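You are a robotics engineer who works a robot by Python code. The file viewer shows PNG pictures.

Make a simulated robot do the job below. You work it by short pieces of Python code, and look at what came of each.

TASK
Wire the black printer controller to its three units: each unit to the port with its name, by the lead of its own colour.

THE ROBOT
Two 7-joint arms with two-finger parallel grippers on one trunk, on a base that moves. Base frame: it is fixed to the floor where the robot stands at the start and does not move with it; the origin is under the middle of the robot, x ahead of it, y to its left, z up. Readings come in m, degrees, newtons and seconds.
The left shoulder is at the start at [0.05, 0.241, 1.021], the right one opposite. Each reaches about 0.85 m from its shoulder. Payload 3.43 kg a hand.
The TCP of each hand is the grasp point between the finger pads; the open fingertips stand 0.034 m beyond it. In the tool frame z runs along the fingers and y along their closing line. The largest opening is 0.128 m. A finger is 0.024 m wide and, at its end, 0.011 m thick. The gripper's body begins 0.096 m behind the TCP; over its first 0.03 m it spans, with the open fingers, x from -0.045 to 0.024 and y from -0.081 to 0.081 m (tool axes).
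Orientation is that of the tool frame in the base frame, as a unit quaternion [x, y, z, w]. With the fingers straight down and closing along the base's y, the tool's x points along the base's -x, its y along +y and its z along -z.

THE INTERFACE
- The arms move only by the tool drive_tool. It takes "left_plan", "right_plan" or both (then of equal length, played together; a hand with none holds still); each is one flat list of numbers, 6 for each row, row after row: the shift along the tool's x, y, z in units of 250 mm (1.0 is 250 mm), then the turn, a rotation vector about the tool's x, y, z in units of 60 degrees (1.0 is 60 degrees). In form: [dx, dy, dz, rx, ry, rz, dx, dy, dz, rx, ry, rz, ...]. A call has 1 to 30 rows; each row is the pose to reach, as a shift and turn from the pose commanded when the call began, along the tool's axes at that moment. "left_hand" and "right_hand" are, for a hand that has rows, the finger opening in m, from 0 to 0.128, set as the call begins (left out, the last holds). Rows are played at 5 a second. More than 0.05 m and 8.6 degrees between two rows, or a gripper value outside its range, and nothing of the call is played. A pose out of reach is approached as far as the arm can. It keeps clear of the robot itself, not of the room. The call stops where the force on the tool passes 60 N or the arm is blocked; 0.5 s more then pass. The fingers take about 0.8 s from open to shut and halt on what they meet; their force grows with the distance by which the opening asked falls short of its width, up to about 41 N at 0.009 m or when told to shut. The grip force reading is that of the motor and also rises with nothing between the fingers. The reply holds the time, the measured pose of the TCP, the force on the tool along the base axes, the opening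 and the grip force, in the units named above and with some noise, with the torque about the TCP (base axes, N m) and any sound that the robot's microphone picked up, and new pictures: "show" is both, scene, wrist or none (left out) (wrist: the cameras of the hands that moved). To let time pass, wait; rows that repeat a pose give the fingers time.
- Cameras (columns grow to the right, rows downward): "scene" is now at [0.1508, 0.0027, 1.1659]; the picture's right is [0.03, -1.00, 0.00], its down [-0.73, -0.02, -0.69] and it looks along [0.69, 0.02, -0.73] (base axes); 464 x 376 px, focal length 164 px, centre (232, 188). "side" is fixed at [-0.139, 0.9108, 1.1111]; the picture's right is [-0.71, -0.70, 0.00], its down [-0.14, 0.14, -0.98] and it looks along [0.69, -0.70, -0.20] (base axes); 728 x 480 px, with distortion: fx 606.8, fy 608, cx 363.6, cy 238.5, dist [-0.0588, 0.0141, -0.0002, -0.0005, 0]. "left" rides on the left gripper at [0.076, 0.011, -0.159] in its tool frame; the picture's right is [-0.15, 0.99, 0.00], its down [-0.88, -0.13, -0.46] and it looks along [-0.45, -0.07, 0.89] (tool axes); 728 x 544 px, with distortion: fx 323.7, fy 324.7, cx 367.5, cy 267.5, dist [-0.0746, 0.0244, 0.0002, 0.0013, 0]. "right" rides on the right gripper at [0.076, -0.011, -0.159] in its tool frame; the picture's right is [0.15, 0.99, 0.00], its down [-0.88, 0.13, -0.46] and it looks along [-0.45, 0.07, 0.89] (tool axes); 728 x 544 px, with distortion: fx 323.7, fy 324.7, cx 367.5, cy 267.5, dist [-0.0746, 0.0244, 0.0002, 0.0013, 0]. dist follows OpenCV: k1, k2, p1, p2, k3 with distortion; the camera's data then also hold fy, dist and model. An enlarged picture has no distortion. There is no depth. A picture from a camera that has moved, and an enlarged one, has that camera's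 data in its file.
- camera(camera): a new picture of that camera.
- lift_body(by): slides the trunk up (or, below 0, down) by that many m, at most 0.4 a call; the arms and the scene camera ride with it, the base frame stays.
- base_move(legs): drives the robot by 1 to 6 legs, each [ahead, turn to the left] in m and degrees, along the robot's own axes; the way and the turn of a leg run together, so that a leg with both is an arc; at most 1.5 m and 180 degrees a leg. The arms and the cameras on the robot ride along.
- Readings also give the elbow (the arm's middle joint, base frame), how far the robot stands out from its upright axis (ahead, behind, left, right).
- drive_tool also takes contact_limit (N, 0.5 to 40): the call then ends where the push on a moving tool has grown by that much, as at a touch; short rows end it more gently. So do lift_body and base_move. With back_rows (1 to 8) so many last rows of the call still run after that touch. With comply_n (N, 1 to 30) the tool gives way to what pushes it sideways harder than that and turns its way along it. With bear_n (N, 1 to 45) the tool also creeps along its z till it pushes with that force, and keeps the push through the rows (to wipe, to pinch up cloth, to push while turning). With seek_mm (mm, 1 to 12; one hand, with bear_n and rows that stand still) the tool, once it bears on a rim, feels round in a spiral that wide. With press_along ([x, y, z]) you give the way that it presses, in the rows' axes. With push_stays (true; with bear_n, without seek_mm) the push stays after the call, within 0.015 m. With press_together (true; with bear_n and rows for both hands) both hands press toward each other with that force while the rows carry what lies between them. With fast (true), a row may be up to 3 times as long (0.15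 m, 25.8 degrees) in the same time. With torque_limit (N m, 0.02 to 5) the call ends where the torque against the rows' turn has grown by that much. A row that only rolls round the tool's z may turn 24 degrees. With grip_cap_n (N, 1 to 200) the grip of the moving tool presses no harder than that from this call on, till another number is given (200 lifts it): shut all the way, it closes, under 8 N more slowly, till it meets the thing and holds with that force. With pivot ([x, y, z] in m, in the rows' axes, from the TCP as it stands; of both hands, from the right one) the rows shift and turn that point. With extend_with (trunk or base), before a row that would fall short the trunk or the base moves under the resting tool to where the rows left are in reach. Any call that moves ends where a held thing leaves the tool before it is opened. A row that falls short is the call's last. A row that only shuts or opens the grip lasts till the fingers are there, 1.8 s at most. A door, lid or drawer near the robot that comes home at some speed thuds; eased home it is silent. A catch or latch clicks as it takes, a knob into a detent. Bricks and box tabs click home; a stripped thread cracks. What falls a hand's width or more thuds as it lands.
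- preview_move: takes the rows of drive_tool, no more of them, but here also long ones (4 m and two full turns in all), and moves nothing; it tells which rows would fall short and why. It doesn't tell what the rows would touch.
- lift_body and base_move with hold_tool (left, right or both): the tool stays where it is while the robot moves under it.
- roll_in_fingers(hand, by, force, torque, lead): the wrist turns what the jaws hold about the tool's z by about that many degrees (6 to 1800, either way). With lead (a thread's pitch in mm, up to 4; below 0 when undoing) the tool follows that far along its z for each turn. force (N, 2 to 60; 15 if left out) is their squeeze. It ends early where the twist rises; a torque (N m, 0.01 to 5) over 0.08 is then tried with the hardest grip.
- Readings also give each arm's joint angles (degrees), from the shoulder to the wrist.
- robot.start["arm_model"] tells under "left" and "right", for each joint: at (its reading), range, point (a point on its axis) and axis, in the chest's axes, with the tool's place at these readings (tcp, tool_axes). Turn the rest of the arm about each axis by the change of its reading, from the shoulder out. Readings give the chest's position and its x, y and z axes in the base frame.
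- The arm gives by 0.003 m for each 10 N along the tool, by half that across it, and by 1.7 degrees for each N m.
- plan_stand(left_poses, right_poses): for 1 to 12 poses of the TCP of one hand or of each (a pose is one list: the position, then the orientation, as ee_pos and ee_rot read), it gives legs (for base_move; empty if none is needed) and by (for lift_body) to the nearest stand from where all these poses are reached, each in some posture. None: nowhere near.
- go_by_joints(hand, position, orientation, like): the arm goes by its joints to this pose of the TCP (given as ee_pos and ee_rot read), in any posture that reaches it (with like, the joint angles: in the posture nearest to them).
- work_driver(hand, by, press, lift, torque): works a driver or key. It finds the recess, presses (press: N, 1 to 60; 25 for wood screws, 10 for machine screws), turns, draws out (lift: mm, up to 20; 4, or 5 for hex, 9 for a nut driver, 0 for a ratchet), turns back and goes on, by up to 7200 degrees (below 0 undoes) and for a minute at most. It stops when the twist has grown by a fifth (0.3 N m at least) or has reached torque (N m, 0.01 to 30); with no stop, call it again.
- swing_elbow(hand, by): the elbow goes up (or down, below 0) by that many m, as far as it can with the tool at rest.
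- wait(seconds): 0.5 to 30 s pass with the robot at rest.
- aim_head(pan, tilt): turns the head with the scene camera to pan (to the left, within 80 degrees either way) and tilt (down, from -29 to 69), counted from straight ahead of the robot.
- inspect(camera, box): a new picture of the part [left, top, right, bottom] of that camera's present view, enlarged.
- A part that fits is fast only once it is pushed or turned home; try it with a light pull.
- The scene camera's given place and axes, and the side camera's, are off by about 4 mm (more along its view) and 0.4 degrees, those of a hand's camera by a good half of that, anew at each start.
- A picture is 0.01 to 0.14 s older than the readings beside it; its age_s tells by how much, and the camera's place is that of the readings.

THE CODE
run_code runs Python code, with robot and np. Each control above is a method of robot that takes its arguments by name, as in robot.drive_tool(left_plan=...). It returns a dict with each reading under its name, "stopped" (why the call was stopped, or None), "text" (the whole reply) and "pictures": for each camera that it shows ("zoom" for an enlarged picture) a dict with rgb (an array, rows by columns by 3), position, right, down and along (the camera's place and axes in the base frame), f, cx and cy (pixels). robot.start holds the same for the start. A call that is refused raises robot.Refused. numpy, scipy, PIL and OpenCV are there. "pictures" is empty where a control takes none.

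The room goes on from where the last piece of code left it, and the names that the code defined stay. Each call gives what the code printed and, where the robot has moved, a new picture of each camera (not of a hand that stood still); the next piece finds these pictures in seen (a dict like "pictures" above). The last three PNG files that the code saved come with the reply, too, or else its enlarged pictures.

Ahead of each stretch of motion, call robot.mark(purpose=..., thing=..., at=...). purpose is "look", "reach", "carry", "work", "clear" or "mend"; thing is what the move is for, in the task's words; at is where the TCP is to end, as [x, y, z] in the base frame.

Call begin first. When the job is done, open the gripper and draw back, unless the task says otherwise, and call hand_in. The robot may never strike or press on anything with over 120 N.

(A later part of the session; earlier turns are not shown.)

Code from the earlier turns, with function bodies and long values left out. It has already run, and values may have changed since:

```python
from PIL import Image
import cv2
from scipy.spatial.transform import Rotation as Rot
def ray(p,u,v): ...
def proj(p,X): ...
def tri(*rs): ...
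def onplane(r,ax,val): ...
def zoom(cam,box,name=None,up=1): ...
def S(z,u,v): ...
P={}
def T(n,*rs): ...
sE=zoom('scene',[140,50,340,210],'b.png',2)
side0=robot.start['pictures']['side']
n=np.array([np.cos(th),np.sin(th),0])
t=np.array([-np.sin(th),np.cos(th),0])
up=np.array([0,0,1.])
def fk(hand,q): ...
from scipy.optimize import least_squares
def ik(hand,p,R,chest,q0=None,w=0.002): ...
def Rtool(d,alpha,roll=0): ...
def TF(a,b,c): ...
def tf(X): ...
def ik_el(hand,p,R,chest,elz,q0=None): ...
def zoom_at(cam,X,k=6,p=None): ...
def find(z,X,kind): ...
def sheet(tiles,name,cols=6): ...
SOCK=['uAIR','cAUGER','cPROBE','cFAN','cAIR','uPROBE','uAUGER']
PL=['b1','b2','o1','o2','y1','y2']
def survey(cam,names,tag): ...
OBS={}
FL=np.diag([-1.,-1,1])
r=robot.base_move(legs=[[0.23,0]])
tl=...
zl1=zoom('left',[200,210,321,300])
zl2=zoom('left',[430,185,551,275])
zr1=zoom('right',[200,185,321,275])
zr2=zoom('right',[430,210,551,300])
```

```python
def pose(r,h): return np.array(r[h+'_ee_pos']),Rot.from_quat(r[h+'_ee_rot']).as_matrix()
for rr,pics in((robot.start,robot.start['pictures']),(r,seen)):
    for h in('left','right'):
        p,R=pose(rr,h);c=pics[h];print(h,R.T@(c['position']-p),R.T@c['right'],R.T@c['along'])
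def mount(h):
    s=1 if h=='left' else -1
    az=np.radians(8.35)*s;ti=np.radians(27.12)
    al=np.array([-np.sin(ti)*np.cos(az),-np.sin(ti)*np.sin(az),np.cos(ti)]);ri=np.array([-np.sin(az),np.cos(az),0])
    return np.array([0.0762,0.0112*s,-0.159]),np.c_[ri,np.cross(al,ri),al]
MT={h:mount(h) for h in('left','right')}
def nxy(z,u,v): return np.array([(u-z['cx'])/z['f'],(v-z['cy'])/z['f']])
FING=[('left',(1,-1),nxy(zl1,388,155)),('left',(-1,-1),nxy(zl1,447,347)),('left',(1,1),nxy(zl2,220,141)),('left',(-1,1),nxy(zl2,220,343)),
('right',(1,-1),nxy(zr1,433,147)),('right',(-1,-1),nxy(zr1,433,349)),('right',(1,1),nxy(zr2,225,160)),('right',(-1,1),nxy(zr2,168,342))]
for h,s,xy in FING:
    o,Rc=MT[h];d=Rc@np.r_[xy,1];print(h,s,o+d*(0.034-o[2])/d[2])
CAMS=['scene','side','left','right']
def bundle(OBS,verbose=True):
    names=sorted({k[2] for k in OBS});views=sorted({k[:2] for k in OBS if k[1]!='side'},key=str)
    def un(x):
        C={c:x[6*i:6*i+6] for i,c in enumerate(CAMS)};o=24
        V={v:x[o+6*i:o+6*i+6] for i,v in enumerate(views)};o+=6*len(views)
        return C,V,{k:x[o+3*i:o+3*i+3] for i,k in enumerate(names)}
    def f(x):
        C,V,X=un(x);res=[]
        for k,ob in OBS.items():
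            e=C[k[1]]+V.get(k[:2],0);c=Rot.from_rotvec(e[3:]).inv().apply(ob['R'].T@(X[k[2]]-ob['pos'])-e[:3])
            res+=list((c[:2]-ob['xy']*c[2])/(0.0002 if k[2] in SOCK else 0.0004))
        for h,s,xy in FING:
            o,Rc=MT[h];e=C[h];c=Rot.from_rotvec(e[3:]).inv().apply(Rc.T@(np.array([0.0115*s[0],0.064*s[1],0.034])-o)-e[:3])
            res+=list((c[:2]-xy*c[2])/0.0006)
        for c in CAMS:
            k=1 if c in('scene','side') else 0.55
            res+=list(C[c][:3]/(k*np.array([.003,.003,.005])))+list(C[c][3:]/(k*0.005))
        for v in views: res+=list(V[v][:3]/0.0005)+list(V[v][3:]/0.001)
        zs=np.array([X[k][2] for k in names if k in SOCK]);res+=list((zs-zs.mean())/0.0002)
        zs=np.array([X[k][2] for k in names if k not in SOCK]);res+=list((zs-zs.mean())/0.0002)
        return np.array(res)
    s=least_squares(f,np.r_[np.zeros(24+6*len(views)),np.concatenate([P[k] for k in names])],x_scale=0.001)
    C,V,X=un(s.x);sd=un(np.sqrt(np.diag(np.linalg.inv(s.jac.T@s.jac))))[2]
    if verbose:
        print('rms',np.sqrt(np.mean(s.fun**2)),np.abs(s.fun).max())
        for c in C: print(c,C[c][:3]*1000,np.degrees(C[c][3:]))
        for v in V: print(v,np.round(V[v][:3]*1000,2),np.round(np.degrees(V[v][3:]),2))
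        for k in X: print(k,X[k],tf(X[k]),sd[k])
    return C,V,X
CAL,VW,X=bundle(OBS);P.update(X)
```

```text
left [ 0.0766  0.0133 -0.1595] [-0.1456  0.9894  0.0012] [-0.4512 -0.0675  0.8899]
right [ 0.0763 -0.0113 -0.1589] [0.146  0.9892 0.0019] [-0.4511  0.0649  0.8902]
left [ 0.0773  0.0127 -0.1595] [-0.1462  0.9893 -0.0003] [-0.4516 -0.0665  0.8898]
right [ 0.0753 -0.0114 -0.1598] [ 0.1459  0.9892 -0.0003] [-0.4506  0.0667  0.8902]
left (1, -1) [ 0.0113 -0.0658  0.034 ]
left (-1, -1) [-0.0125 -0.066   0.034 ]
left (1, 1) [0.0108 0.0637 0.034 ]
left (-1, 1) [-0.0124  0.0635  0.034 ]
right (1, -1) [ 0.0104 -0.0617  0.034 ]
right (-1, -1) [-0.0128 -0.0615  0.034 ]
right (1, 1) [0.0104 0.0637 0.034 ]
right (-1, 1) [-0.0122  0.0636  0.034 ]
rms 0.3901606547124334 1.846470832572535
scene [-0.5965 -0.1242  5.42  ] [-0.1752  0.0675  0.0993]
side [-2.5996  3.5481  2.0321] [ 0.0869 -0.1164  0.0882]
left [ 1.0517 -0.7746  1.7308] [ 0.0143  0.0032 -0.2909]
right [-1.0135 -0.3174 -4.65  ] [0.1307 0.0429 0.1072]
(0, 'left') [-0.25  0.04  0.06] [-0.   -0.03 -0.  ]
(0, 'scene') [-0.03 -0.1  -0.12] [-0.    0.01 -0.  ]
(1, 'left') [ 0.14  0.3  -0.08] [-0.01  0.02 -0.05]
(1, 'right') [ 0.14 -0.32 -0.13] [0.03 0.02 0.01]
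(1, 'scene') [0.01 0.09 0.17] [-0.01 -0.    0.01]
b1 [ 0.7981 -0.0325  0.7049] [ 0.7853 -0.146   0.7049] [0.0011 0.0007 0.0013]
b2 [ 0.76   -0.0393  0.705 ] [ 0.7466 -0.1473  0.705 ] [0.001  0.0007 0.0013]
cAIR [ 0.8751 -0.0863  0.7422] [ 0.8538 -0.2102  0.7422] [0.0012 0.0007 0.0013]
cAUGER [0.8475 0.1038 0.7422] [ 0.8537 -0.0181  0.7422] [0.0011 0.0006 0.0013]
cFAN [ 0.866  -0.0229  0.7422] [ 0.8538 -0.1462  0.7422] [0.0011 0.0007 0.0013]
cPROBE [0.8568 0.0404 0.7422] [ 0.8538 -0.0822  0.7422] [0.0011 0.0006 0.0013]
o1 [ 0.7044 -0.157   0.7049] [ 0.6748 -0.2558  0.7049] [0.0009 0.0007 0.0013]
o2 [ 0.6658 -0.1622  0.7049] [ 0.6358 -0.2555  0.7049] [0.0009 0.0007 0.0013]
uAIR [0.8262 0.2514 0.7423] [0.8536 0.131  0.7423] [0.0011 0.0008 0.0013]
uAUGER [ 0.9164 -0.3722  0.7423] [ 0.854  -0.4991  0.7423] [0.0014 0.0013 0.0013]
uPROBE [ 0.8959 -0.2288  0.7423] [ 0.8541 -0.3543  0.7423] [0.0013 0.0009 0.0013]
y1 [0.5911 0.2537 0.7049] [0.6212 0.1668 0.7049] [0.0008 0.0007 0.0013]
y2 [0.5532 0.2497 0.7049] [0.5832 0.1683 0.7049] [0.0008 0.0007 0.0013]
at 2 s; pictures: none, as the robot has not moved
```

```python
from scipy.special import comb
TAB=0.698;FACE=0.8538
BOX={'sill':((0.810,-1.2,0.918),(1.1,0.155,0.949)),'ctrl':((FACE,-0.249,TAB),(0.98,0.023,0.809)),'air':((FACE,0.08,TAB),(0.96,0.183,0.80)),'probe':((FACE,-0.40,TAB),(0.96,-0.308,0.80)),'auger':((FACE,-0.552,TAB),(0.98,-0.447,0.82))}
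def grid(a,b,k=5): return np.array(np.meshgrid(*[np.linspace(a[i],b[i],k) for i in range(3)])).reshape(3,-1).T
def handpts(h,w):
    s=1 if h=='left' else -1;yw=max(0.066,w/2+0.017)
    cyl=np.array([[0.042*np.cos(a),0.042*np.sin(a),z] for a in np.linspace(0,6.28,16) for z in np.linspace(-0.275,-0.14,8)])
    return {'fing':grid((-.012,-w/2-.011,-.096),(.012,w/2+.011,.034)),'body':grid((-.045,-yw,-.148),(.028,yw,-.096),6),'wrist':cyl,'cam':grid((.058,s*.011-.02,-.195),(.105,s*.011+.02,-.15))}
def clear(h,poses,w):
    out={}
    for nm,pts in handpts(h,w).items():
        for i,(p,R) in enumerate(poses):
            Q=(pts@R.T+p)@np.c_[n,t,up]
            for b,(lo,hi) in BOX.items():
                d=np.linalg.norm(np.maximum(np.maximum(lo-Q,Q-np.array(hi)),0),axis=1).min()
                if d<out.get((nm,b),(0.04,))[0]: out[(nm,b)]=(round(d,4),i)
    return out
def path(p0,R0,p1,R1,via=(),N=None,rs=(0,1),vmax=0.035,wmax=7.5,rv=None):
    cp=np.array([p0,*via,p1]);m=len(cp)-1
    if rv is None: rv=Rot.from_matrix(R0.T@R1).as_rotvec()
    for NN in ([N] if N else range(2,200)):
        u=np.arange(NN+1)/NN;s=0.35*u+0.65*(3*u**2-2*u**3)
        ps=np.array([sum(comb(m,i)*x**i*(1-x)**(m-i)*cp[i] for i in range(m+1)) for x in s])
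        v=np.clip((u-rs[0])/(rs[1]-rs[0]),0,1);a=0.35*v+0.65*(3*v**2-2*v**3)
        if np.linalg.norm(np.diff(ps,axis=0),axis=1).max()<=vmax and np.degrees(np.linalg.norm(rv))*np.diff(a).max()<=wmax: break
    return [(ps[i],R0@Rot.from_rotvec(rv*a[i]).as_matrix()) for i in range(1,NN+1)]
CMD={h:pose(r,h) for h in('left','right')}
def rows(h,poses):
    p0,R0=CMD[h]
    return [float(x) for p,R in poses for x in np.r_[R0.T@(p-p0)/0.25,np.degrees(Rot.from_matrix(R0.T@R).as_rotvec())/60]]
def brief(r,hs):
    print('t',r['time'],'stopped',r['stopped'])
    for h in hs:
        p,R=pose(r,h)
        print(h,'tf',tf(p),'err mm',np.round(tf(p-CMD[h][0])*1000,1),'deg',np.round(tf(np.degrees(Rot.from_matrix(R@CMD[h][1].T).as_rotvec())),2),'F',np.round(tf(np.array(r[h+'_wrist_force'])),1),'w',r[h+'_width'],r[h+'_finger_force'],'q',r[h+'_joint angles'],'el',r[h+'_elbow'])
    known=('time','left_','right_','trunk','robot x','stands','chest','head')
    for l in r['text'].split('\n'):
        if not l.startswith(known) or 'mean' in l: print('  >',l)
def go(plans,widths={},**kw):
    global r
    a={h+'_plan':rows(h,ps) for h,ps in plans.items()};a.update({h+'_hand':w for h,w in widths.items()})
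    r=robot.drive_tool(**a,**kw)
    for h,ps in plans.items(): CMD[h]=ps[-1]
    brief(r,plans.keys());return r
def yawv(d,deg): return Rot.from_rotvec(up*np.radians(deg)).apply(d)
def grasp_pose(c,d,al=50,flip=True,back=0.005,hgt=0.0005):
    R=Rtool(d,al);corner=np.array([c[0],c[1],TAB+hgt])-d*back
    p=corner-R@np.array([0.012,0,0.034])
    return p,(R@FL if flip else R)
d_b1=yawv(-t,10);G=grasp_pose(P['b1'],d_b1)
pre=G[0]+up*0.028-d_b1*0.012
ps=path(*CMD['left'],pre,G[1],via=[TF(0.67,-0.08,0.80)],rs=(0,0.9))
print(len(ps),clear('left',ps[6:],0.03),clear('left',[G],0.03))
print(robot.preview_move(left_plan=rows('left',ps)))
```

```text
23 {('body', 'sill'): (np.float64(0.0101), 6), ('body', 'ctrl'): (np.float64(0.0241), 16), ('wrist', 'sill'): (np.float64(0.0214), 16), ('cam', 'sill'): (np.float64(0.0302), 16)} {('body', 'ctrl'): (np.float64(0.0176), 0), ('wrist', 'sill'): (np.float64(0.0246), 0), ('cam', 'sill'): (np.float64(0.0299), 0)}
{'stopped': None, 'text': 'every row is in reach', 'every row is in reach': '', 'pictures': {}}
at 2 s; pictures: scene, side
```

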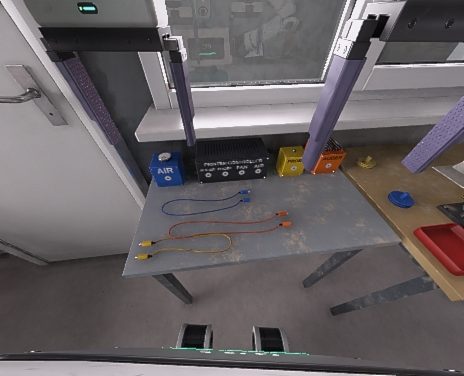

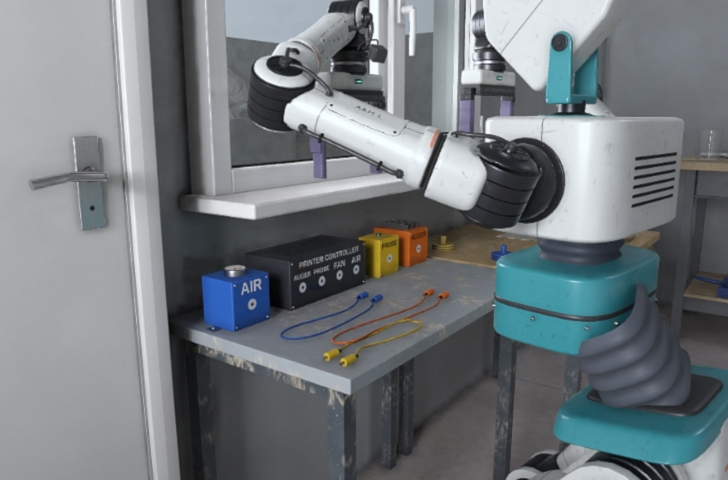

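```python
def cc(p,cam):
    e=CAL[cam];R=np.c_[p['right'],p['down'],p['along']];q=dict(p);q['position']=np.array(p['position'])+R@e[:3]
    R2=R@Rot.from_rotvec(e[3:]).as_matrix();q['right'],q['down'],q['along']=R2.T;return q
print(tf(tri(S(cc(sE,'scene'),113,238),ray(cc(side0,'side'),255,204))[0]),tf(tri(S(cc(sE,'scene'),124,274),ray(cc(side0,'side'),256,219))[0]))
ps=path(*CMD['left'],pre,G[1],via=[TF(0.64,-0.02,0.86),TF(0.67,-0.10,0.755)],rs=(0,0.9))
print(len(ps),clear('left',ps[:7],0.128),clear('left',ps[6:],0.03))
print(robot.preview_move(left_plan=rows('left',ps))['text'])
```

```text
[0.8107 0.1532 0.9477] [0.8106 0.1524 0.9203]
23 {} {('body', 'sill'): (np.float64(0.0343), 6), ('body', 'ctrl'): (np.float64(0.0241), 16), ('wrist', 'sill'): (np.float64(0.0214), 16), ('cam', 'sill'): (np.float64(0.0302), 16)}
every row is in reach
at 2 s; pictures: scene, side
```

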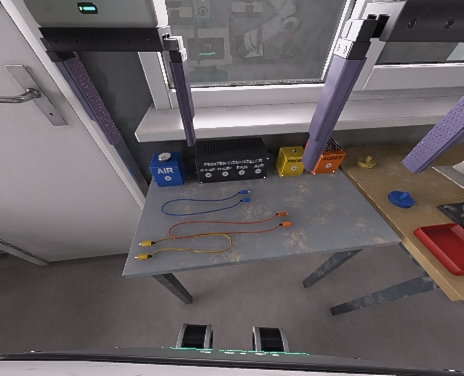

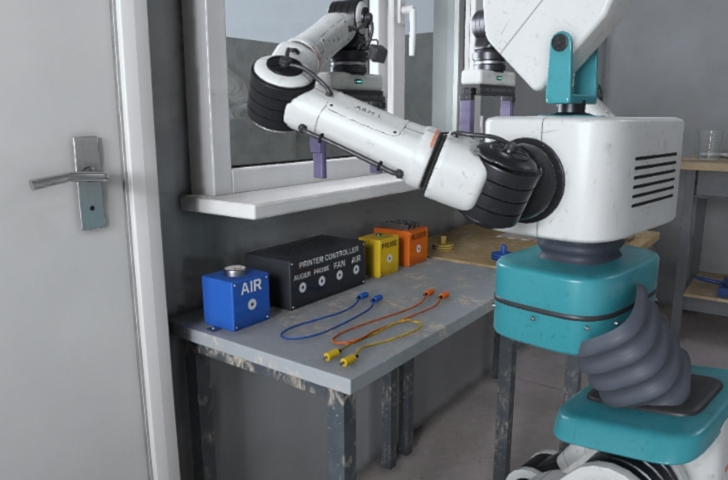

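```python
robot.mark(purpose='reach',thing='blue lead, first plug',at=G[0].tolist())
go({'left':ps},{'left':0.028});
```

```text
t 6.9 stopped None
left tf [ 0.7806 -0.1121  0.7591] err mm [ 1.4 -0.8  1.6] deg [0.06 0.19 0.13] F [-0.3  0.2  0.1] w 0.0283 0.1 q [78.7, 35.5, -94.0, 88.9, -74.8, 32.9, -31.7] el [0.5491, 0.4023, 0.9688]
  > left joints allow a turn about the tool's z of: [140.0, -290.0]
at 7 s; pictures: scene, left, side
```

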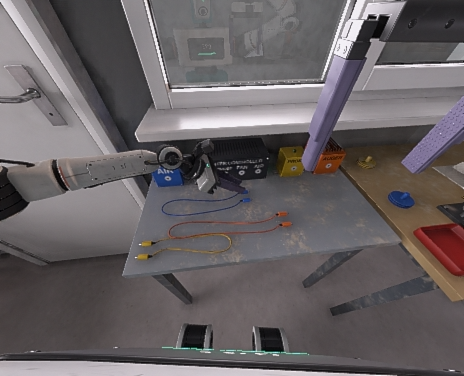

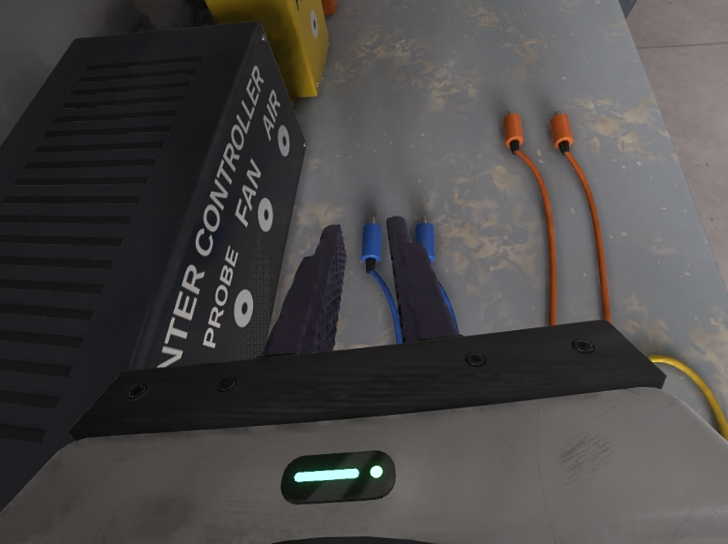

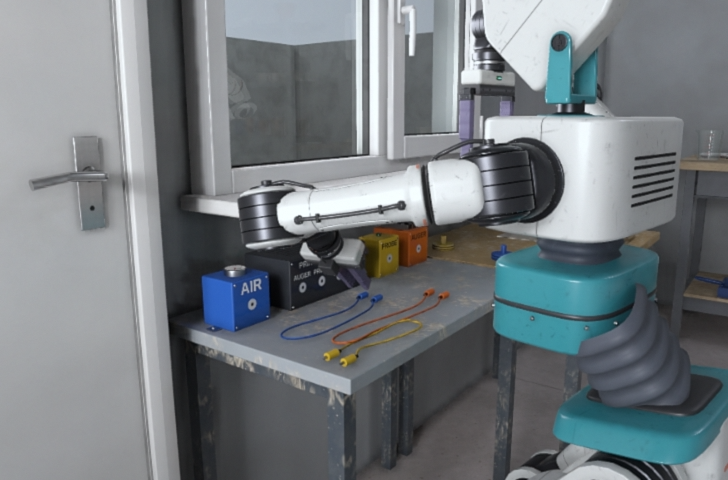

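```python
o,tl=survey('left',['cPROBE','cFAN','cAIR','uPROBE','b1','o1','o2'],2);OBS.update(o);sheet(tl,'a.png',7)
CAL,VW,X=bundle(OBS);P.update(X)
def campose(h):
    c=robot.camera(camera=h)['pictures'][h];Rc=np.c_[c['right'],c['down'],c['along']]
    R=Rot.from_matrix(Rc@MT[h][1].T).as_matrix();return c['position']-R@MT[h][0],R
p,R=pose(r,'left');c=seen['left'];print(R.T@(c['position']-p),R.T@c['right'],R.T@c['along'])
print(tf(campose('left')[0]),tf(p),tf(CMD['left'][0]))
print(r['text'])
zoom('left',[310,195,450,300],'b.png')
```

```text
rms 0.4181081789715683 1.8412409548839728
scene [-0.3066 -0.1606  5.0057] [-0.1526  0.1012  0.1358]
side [-3.106   4.0892  2.854 ] [ 0.1343 -0.0637  0.1534]
left [ 0.9558 -0.624   1.2885] [-0.0075 -0.0188 -0.2651]
right [-0.9668 -0.258  -5.0634] [0.1344 0.0112 0.1291]
(0, 'left') [-0.35  0.04  0.08] [-0.   -0.05 -0.  ]
(0, 'scene') [-0.05 -0.08 -0.1 ] [-0. -0. -0.]
(1, 'left') [-0.15  0.3   0.06] [-0.01  0.   -0.03]
(1, 'right') [-0.06 -0.3  -0.25] [0.03 0.   0.02]
(1, 'scene') [0.04 0.07 0.15] [-0.    0.    0.01]
(2, 'left') [-0.11  0.53 -0.25] [-0.03  0.   -0.02]
b1 [ 0.7982 -0.0333  0.7053] [ 0.7853 -0.1468  0.7053] [0.0006 0.0005 0.0009]
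b2 [ 0.76   -0.04    0.7054] [ 0.7465 -0.148   0.7054] [0.0006 0.0005 0.0009]
cAIR [ 0.8748 -0.0871  0.7429] [ 0.8534 -0.211   0.7429] [0.0007 0.0006 0.0009]
cAUGER [0.8474 0.103  0.7429] [ 0.8535 -0.0189  0.7429] [0.0007 0.0005 0.0009]
cFAN [ 0.8657 -0.0237  0.7429] [ 0.8535 -0.147   0.7429] [0.0007 0.0005 0.0009]
cPROBE [0.8566 0.0396 0.7429] [ 0.8535 -0.083   0.7429] [0.0007 0.0005 0.0009]
o1 [ 0.7044 -0.1577  0.7053] [ 0.6747 -0.2565  0.7053] [0.0006 0.0006 0.0009]
o2 [ 0.6657 -0.1628  0.7053] [ 0.6357 -0.2561  0.7053] [0.0005 0.0006 0.0009]
uAIR [0.8262 0.2506 0.743 ] [0.8535 0.1302 0.743 ] [0.0007 0.0005 0.0009]
uAUGER [ 0.9159 -0.373   0.7429] [ 0.8533 -0.4998  0.7429] [0.001  0.0011 0.0009]
uPROBE [ 0.8953 -0.2296  0.743 ] [ 0.8534 -0.3549  0.743 ] [0.0008 0.0008 0.0009]
y1 [0.5913 0.2531 0.7053] [0.6214 0.1662 0.7053] [0.0006 0.0005 0.0009]
y2 [0.5534 0.2492 0.7053] [0.5833 0.1677 0.7053] [0.0006 0.0005 0.0009]
[ 0.0742  0.0108 -0.1604] [-0.1464  0.9893 -0.0005] [-0.4497 -0.0662  0.8907]
[ 0.7806 -0.1099  0.7586] [ 0.7806 -0.1121  0.7591] [ 0.7792 -0.1112  0.7575]
time: 6.9
left_ee_pos: [0.7886, 0.0004, 0.7591]
left_ee_rot: [0.735, -0.53, 0.341, 0.248]
left_wrist_force: [-0.3, 0.2, 0.1]
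left_ft_torque: [-0.02, 0.03, 0.03]
left_width: 0.0283
left_finger_force: 0.1
left_joint angles: [78.7, 35.5, -94.0, 88.9, -74.8, 32.9, -31.7]
left_elbow: [0.5491, 0.4023, 0.9688]
right_ee_pos: [0.5697, -0.1689, 1.0539]
right_ee_rot: [0.003, 1.0, 0.001, 0.0]
right_wrist_force: [0.0, 0.1, 0.0]
right_ft_torque: [0.02, 0.01, -0.01]
right_width: 0.1278
right_finger_force: 0.0
right_joint angles: [119.7, 39.6, -73.0, 106.4, -54.6, 115.1, -101.4]
right_elbow: [0.4977, -0.426, 1.1526]
left joints allow a turn about the tool's z of: [140.0, -290.0]
trunk travel left (down, up): [-0.193, 0.208]
robot x, y, heading: [0.2347, -0.0047, -0.1]
stands out: [0.596, 0.28, 0.469, 0.49]
chest position: [0.2342, -0.0009, 1.0222]
chest axes: [[1.0, -0.0058, 0.0], [0.0058, 1.0, -0.0001], [0.0, 0.0001, 1.0]]
head pan, tilt: [2.0, 46.7]
at 7 s; pictures: a.png, b.png
```

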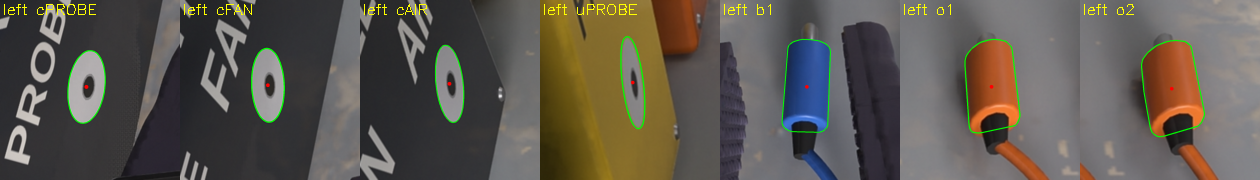

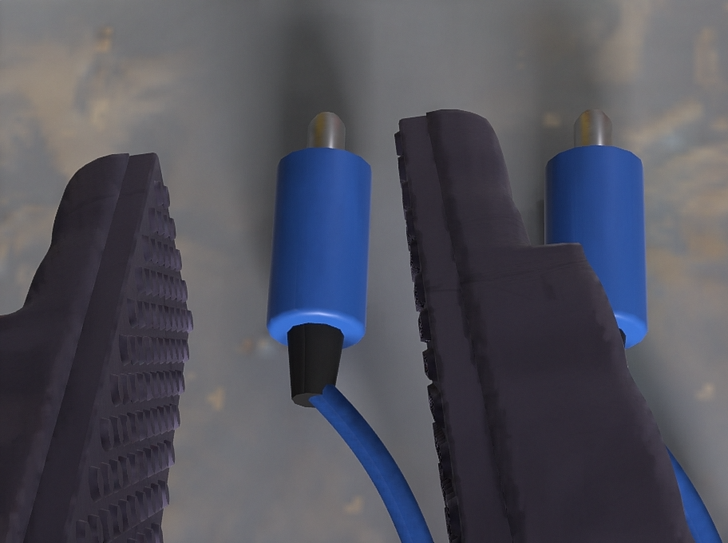

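```python
TAB=0.6982;FACE=0.8535
def sync(h): CMD[h]=campose(h)
def brief(r,hs):
    print('t',r['time'],'stopped',r['stopped'])
    for h in hs:
        p,R=campose(h)
        print(h,'tf',tf(p),'err mm',np.round(tf(p-CMD[h][0])*1000,1),'deg',np.round(tf(np.degrees(Rot.from_matrix(R@CMD[h][1].T).as_rotvec())),2),'F',np.round(tf(np.array(r[h+'_wrist_force'])),1),'w',r[h+'_width'],r[h+'_finger_force'],'q',r[h+'_joint angles'],'el',r[h+'_elbow'])
    known=('time','left_','right_','trunk','robot x','stands','chest','head')
    for l in r['text'].split('\n'):
        if (not l.startswith(known) or 'mean' in l) and 'joints allow' not in l: print('  >',l)
sync('left');G=grasp_pose(P['b1'],d_b1,hgt=0.0003)
go({'left':path(*CMD['left'],*G,via=[G[0]+up*0.015],N=7)},contact_limit=4)
zoom('left',[310,195,450,300],'a.png');Image.fromarray(zoom_at('side',P['b1'])['rgb']).save('b.png')
```

```text
t 9.3 stopped stopped in row 7 (left hand): the force on the tool changed by as much as was asked; the commanded pose now lies on the row's line, as far along as the tool got
left tf [ 0.7799 -0.1248  0.7317] err mm [-1.3 -0.9  2.2] deg [ 0.01 -0.28 -0.01] F [-0.3  1.   0.1] w 0.0283 0.0 q [75.9, 32.5, -94.8, 85.9, -76.4, 30.3, -32.5] el [0.5531, 0.3892, 0.9547]
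  > stopped in row 7 (left hand): the force on the tool changed by as much as was asked; the commanded pose now lies on the row's line, as far along as the tool got
at 9 s; pictures: scene, left, side, a.png, b.png
```

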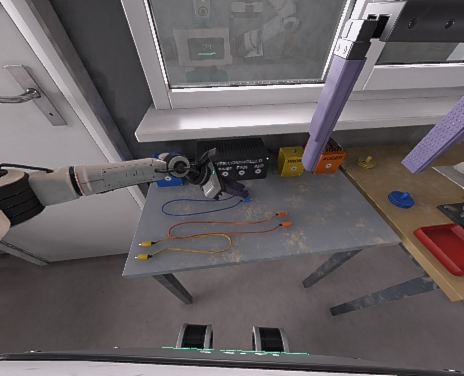

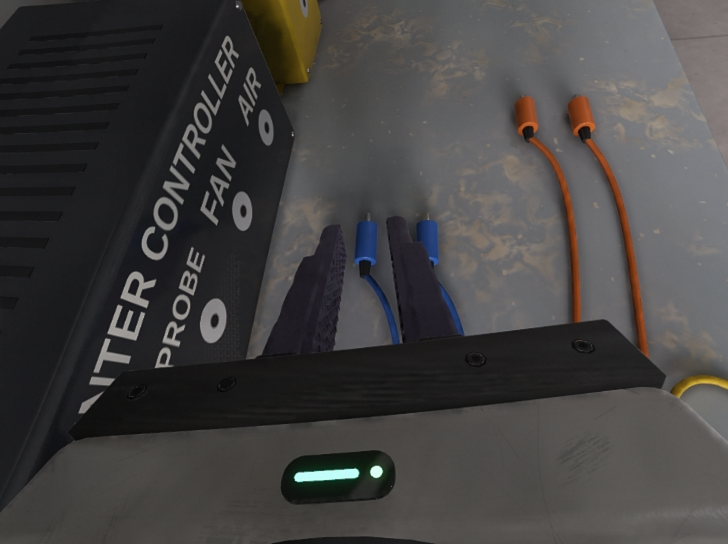

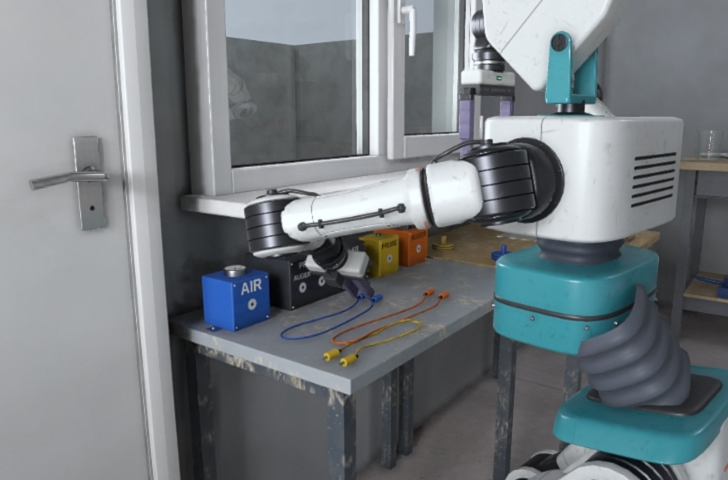

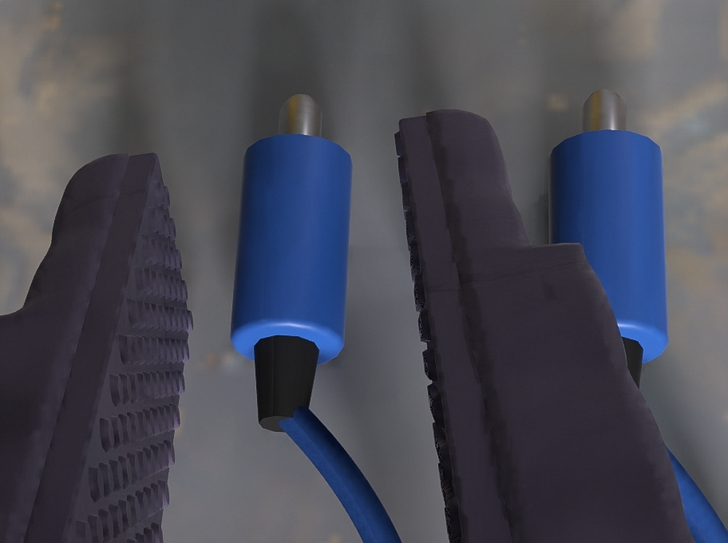

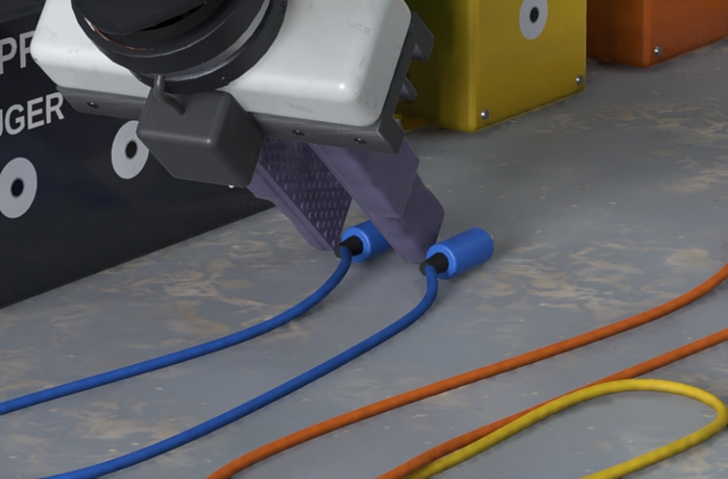

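```python
print(seen['left']['position'],proj(cc(side0,'side'),seen['left']['position']))
z=zoom('side',[270,205,400,305]);zs=zoom('scene',[165,135,255,208])
p,R=campose('left')
def draw(z,cam,pts,name,k=1):
    im=cv2.resize(z['rgb'],None,fx=k,fy=k,interpolation=cv2.INTER_CUBIC);c=cc(z,cam)
    for X in pts:
        u,v=proj(c,X)*k-0.5;cv2.drawMarker(im,(int(round(u)),int(round(v))),(0,255,0),cv2.MARKER_CROSS,7,1)
    Image.fromarray(im).save(name)
pts=[p+R@np.array([a*.012,b*.014,.034]) for a in(-1,1) for b in(-1,1)]+[seen['left']['position']]
draw(z,'side',pts,'a.png',2);draw(zs,'scene',pts,'b.png',2)
```

```text
[0.7556 0.0533 0.8922] [348.1693 221.396 ]
at 9 s; pictures: a.png, b.png
```

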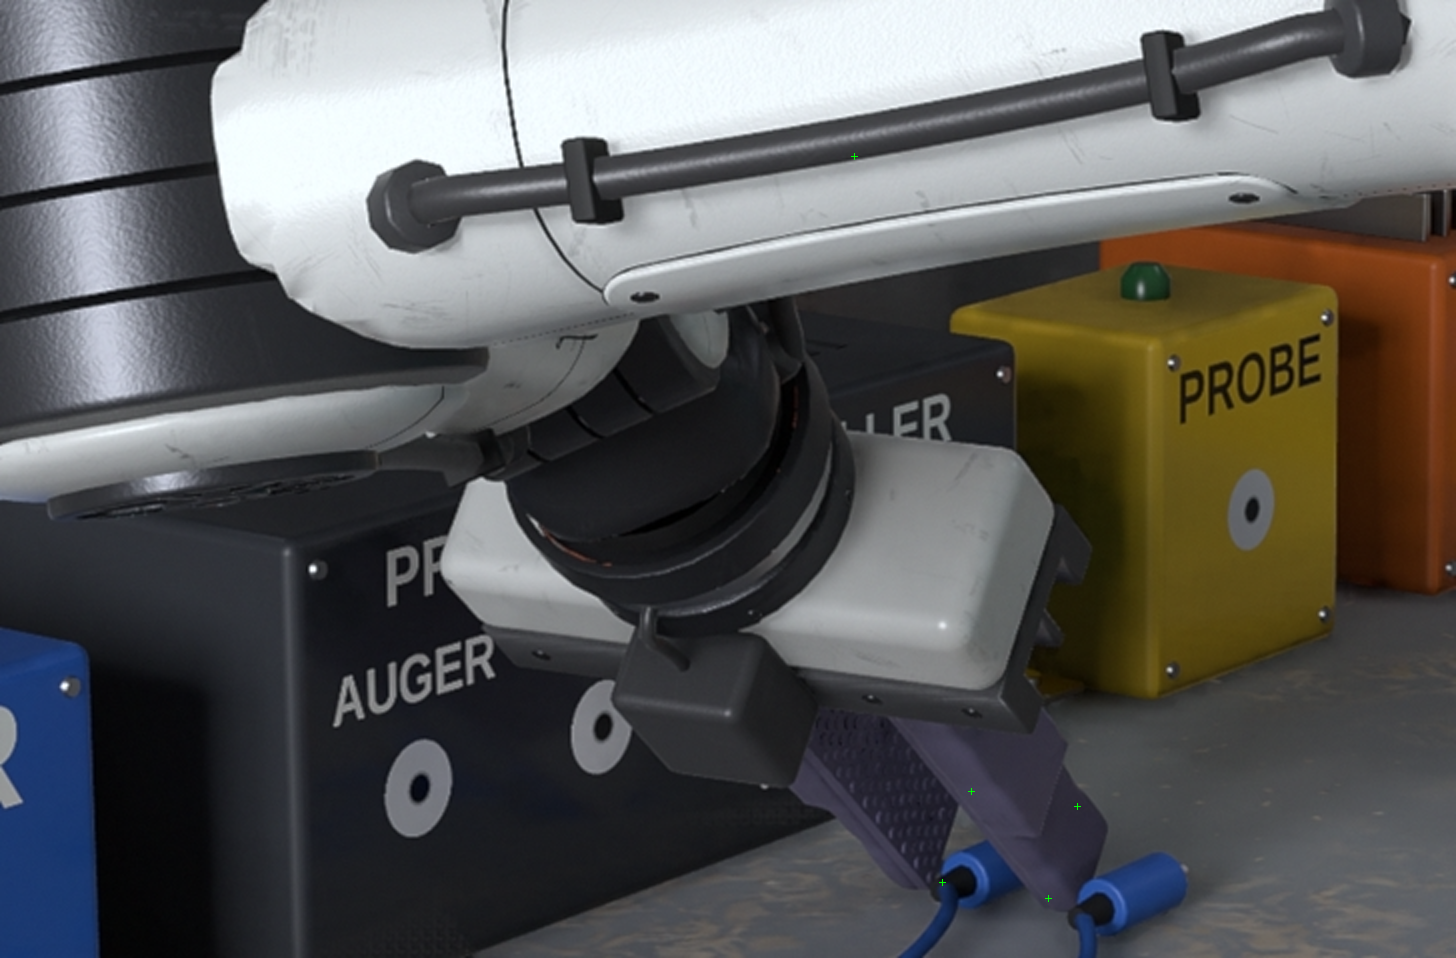

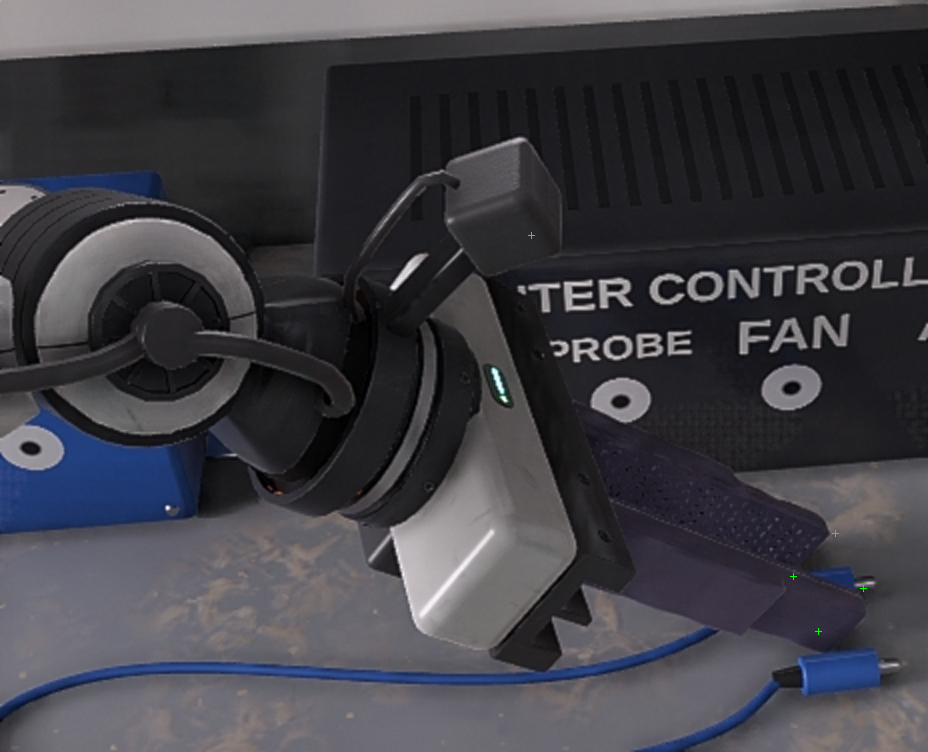

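```python
sync('left');p,R=CMD['left'];g=(p-up*0.0008+n*0.001,R)
go({'left':[g]*4},{'left':0.0})
zoom('left',[310,195,450,300],'a.png');Image.fromarray(zoom_at('side',P['b1'])['rgb']).save('b.png')
```

```text
t 10.1 stopped None
left tf [ 0.7806 -0.1245  0.7316] err mm [-0.4  0.3  0.6] deg [-0.13  0.08 -0.05] F [-1.7  0.4  1.9] w 0.0127 40.8 q [75.7, 32.4, -94.5, 85.5, -76.0, 30.5, -33.1] el [0.5499, 0.3882, 0.954]
  > left_mean force: [-1.61, 0.69, 2.61]
  > right_mean force: [-0.06, 0.14, 0.06]
at 10 s; pictures: scene, left, side, a.png, b.png
```

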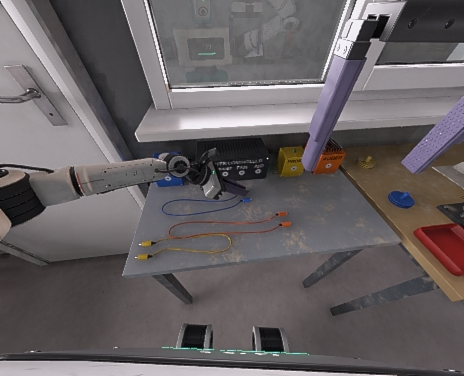

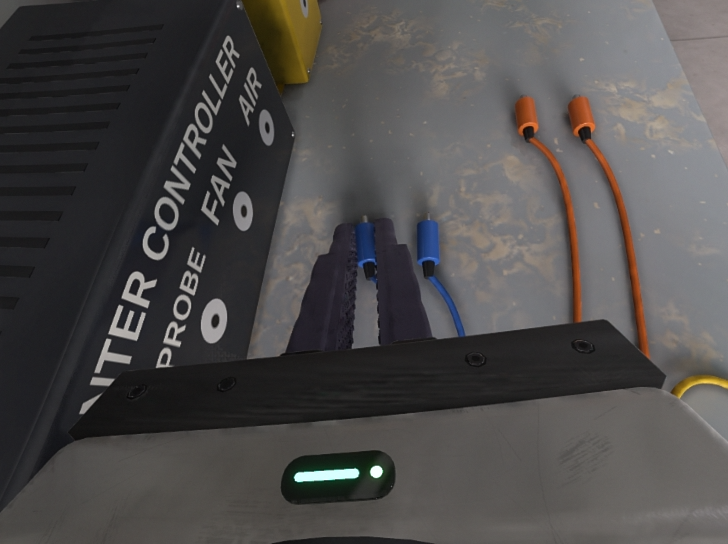

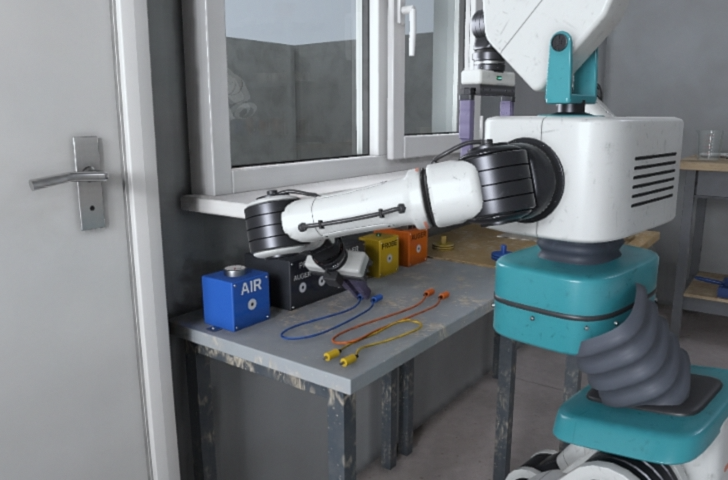

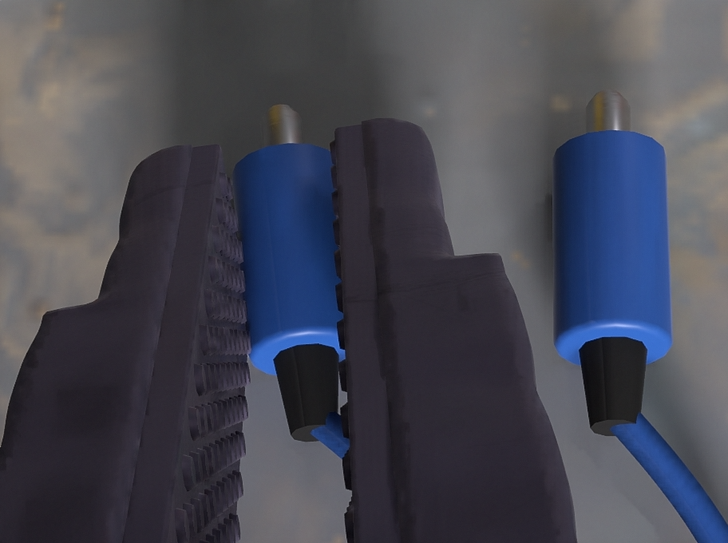

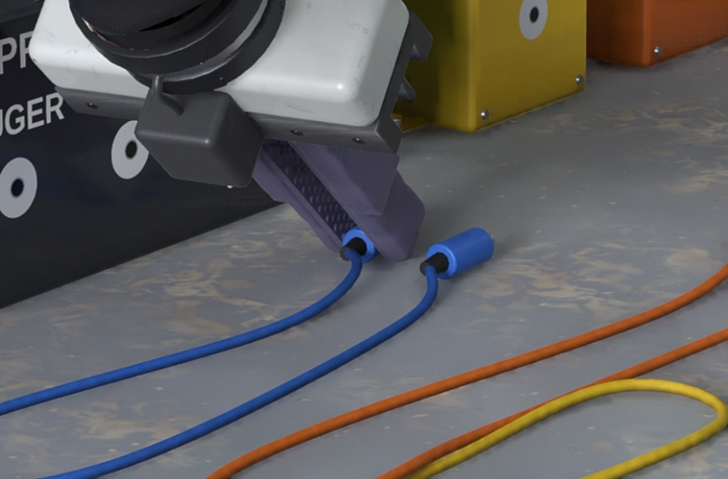

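```python
z=cc(zoom('left',[310,195,450,300]),'left');zc_=P['b2'][2]
for nm,uv,zz in[('b2 tip',(608,91),zc_),('front top',(610,130),zc_+.007),('rear top',(614,322),zc_+.007),('relief end',(616,425),zc_),('b1 tip',(283,105),zc_),('front top',(287,143),zc_+.007),('rear top',(305,330),zc_+.007),('relief end',(314,431),zc_)]:
    print(nm,tf(onplane(ray(z,*uv),2,zz)))
p,R=campose('left')
for a in(-1,1): print(tf(p+R@np.array([a*.012,0,.034])))
```

```text
b2 tip [ 0.7469 -0.1722  0.7054]
front top [ 0.7469 -0.1623  0.7124]
rear top [ 0.7461 -0.1368  0.7124]
relief end [ 0.7453 -0.1267  0.7054]
b1 tip [ 0.7886 -0.1696  0.7054]
front top [ 0.7863 -0.1598  0.7124]
rear top [ 0.782  -0.1346  0.7124]
relief end [ 0.7808 -0.1245  0.7054]
[ 0.7838 -0.1426  0.7006]
[ 0.7864 -0.1578  0.719 ]
at 10 s; pictures: 127_zoom.png
```

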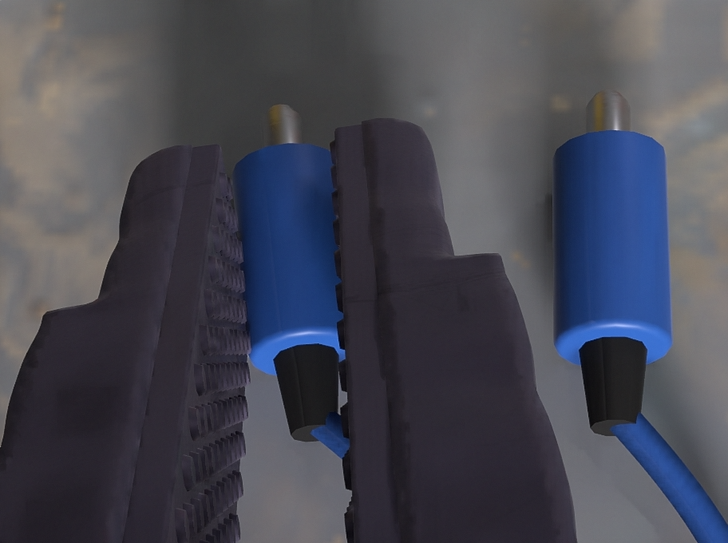

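```python
HOLD={}
def set_hold(h,tip,d):
    p,R=campose(h);HOLD[h]=(R.T@(tip-p),R.T@d/np.linalg.norm(d))
def tip_now(h):
    p,R=campose(h);return p+R@HOLD[h][0],R@HOLD[h][1]
def ins_R(h,flip=True):
    a=HOLD[h][1];y=np.array([0,1.,0]);y=y-a*(a@y);y/=np.linalg.norm(y)
    Y=-t if flip else t
    return np.c_[n,Y,np.cross(n,Y)]@np.c_[a,y,np.cross(a,y)].T
def tip_path(h,tip1,R1,via=(),**kw):
    p0,R0=CMD[h];k=HOLD[h][0]
    return [(p-R@k,R) for p,R in path(p0+R0@k,R0,tip1,R1,via=via,**kw)]
set_hold('left',TF(0.7883,-0.1689,0.7058),d_b1);print(HOLD)
sync('left')
ps=tip_path('left',P['uAIR']-n*0.006,ins_R('left'),via=[TF(0.785,-0.165,0.775),TF(0.76,0.0,0.77),TF(0.78,0.13,0.745)],rs=(0.05,0.9),vmax=0.03)
print(len(ps),clear('left',ps,0.013));print(robot.preview_move(left_plan=rows('left',ps))['text'])
```

```text
{'left': (array([0.0091, 0.0001, 0.0511]), array([ 0.6407, -0.001 ,  0.7678]))}
20 {('fing', 'air'): (np.float64(0.0176), 19), ('body', 'ctrl'): (np.float64(0.0201), 0), ('body', 'sill'): (np.float64(0.04), 4), ('wrist', 'sill'): (np.float64(0.0244), 0), ('cam', 'sill'): (np.float64(0.03), 0)}
every row is in reach
at 10 s; pictures: scene, side
```

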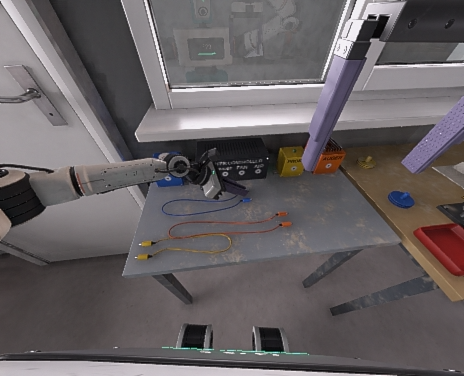

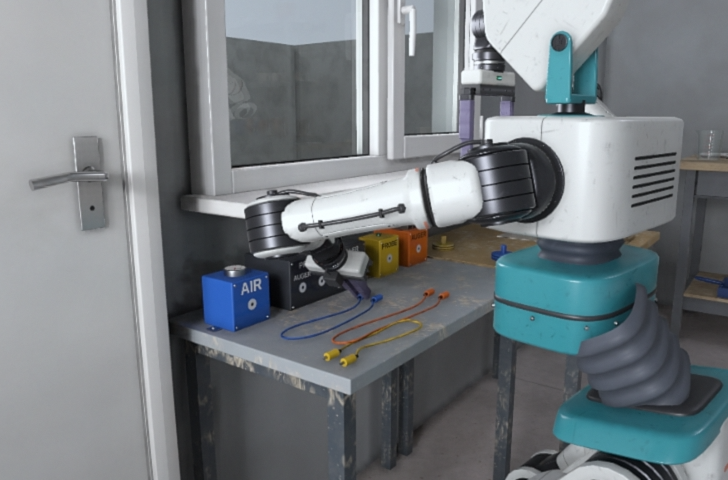

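```python
robot.mark(purpose='carry',thing='blue lead, first plug to the AIR unit',at=ps[-1][0].tolist())
go({'left':ps})
def look(h,X,marks=None):
    global ZH,ZS,ZC
    ZH=zoom(h,[305,170,426,260]);ZS=zoom_at('side',X,12);ZC=zoom_at('scene',X,12)
    if marks is None: marks=[X,tip_now(h)[0]]
    draw(ZH,h,marks,'a.png');draw(ZS,'side',marks,'b.png');draw(ZC,'scene',marks,'c.png')
    print('tip-socket mm',tf(tip_now(h)[0]-X)*1000)
look('left',P['uAIR'])
```

```text
t 14.6 stopped None
left tf [0.8027 0.131  0.7682] err mm [ 0.3  0.6 -0.6] deg [ 0.23 -0.09 -0.12] F [-0.8 -0.9 -0.4] w 0.0127 41.2 q [69.8, 56.2, -87.8, 122.7, -157.8, 75.2, 85.5] el [0.4674, 0.4842, 0.9559]
tip-socket mm [-5.631   0.6579 -0.5083]
at 15 s; pictures: scene, left, side, a.png, b.png, c.png
```

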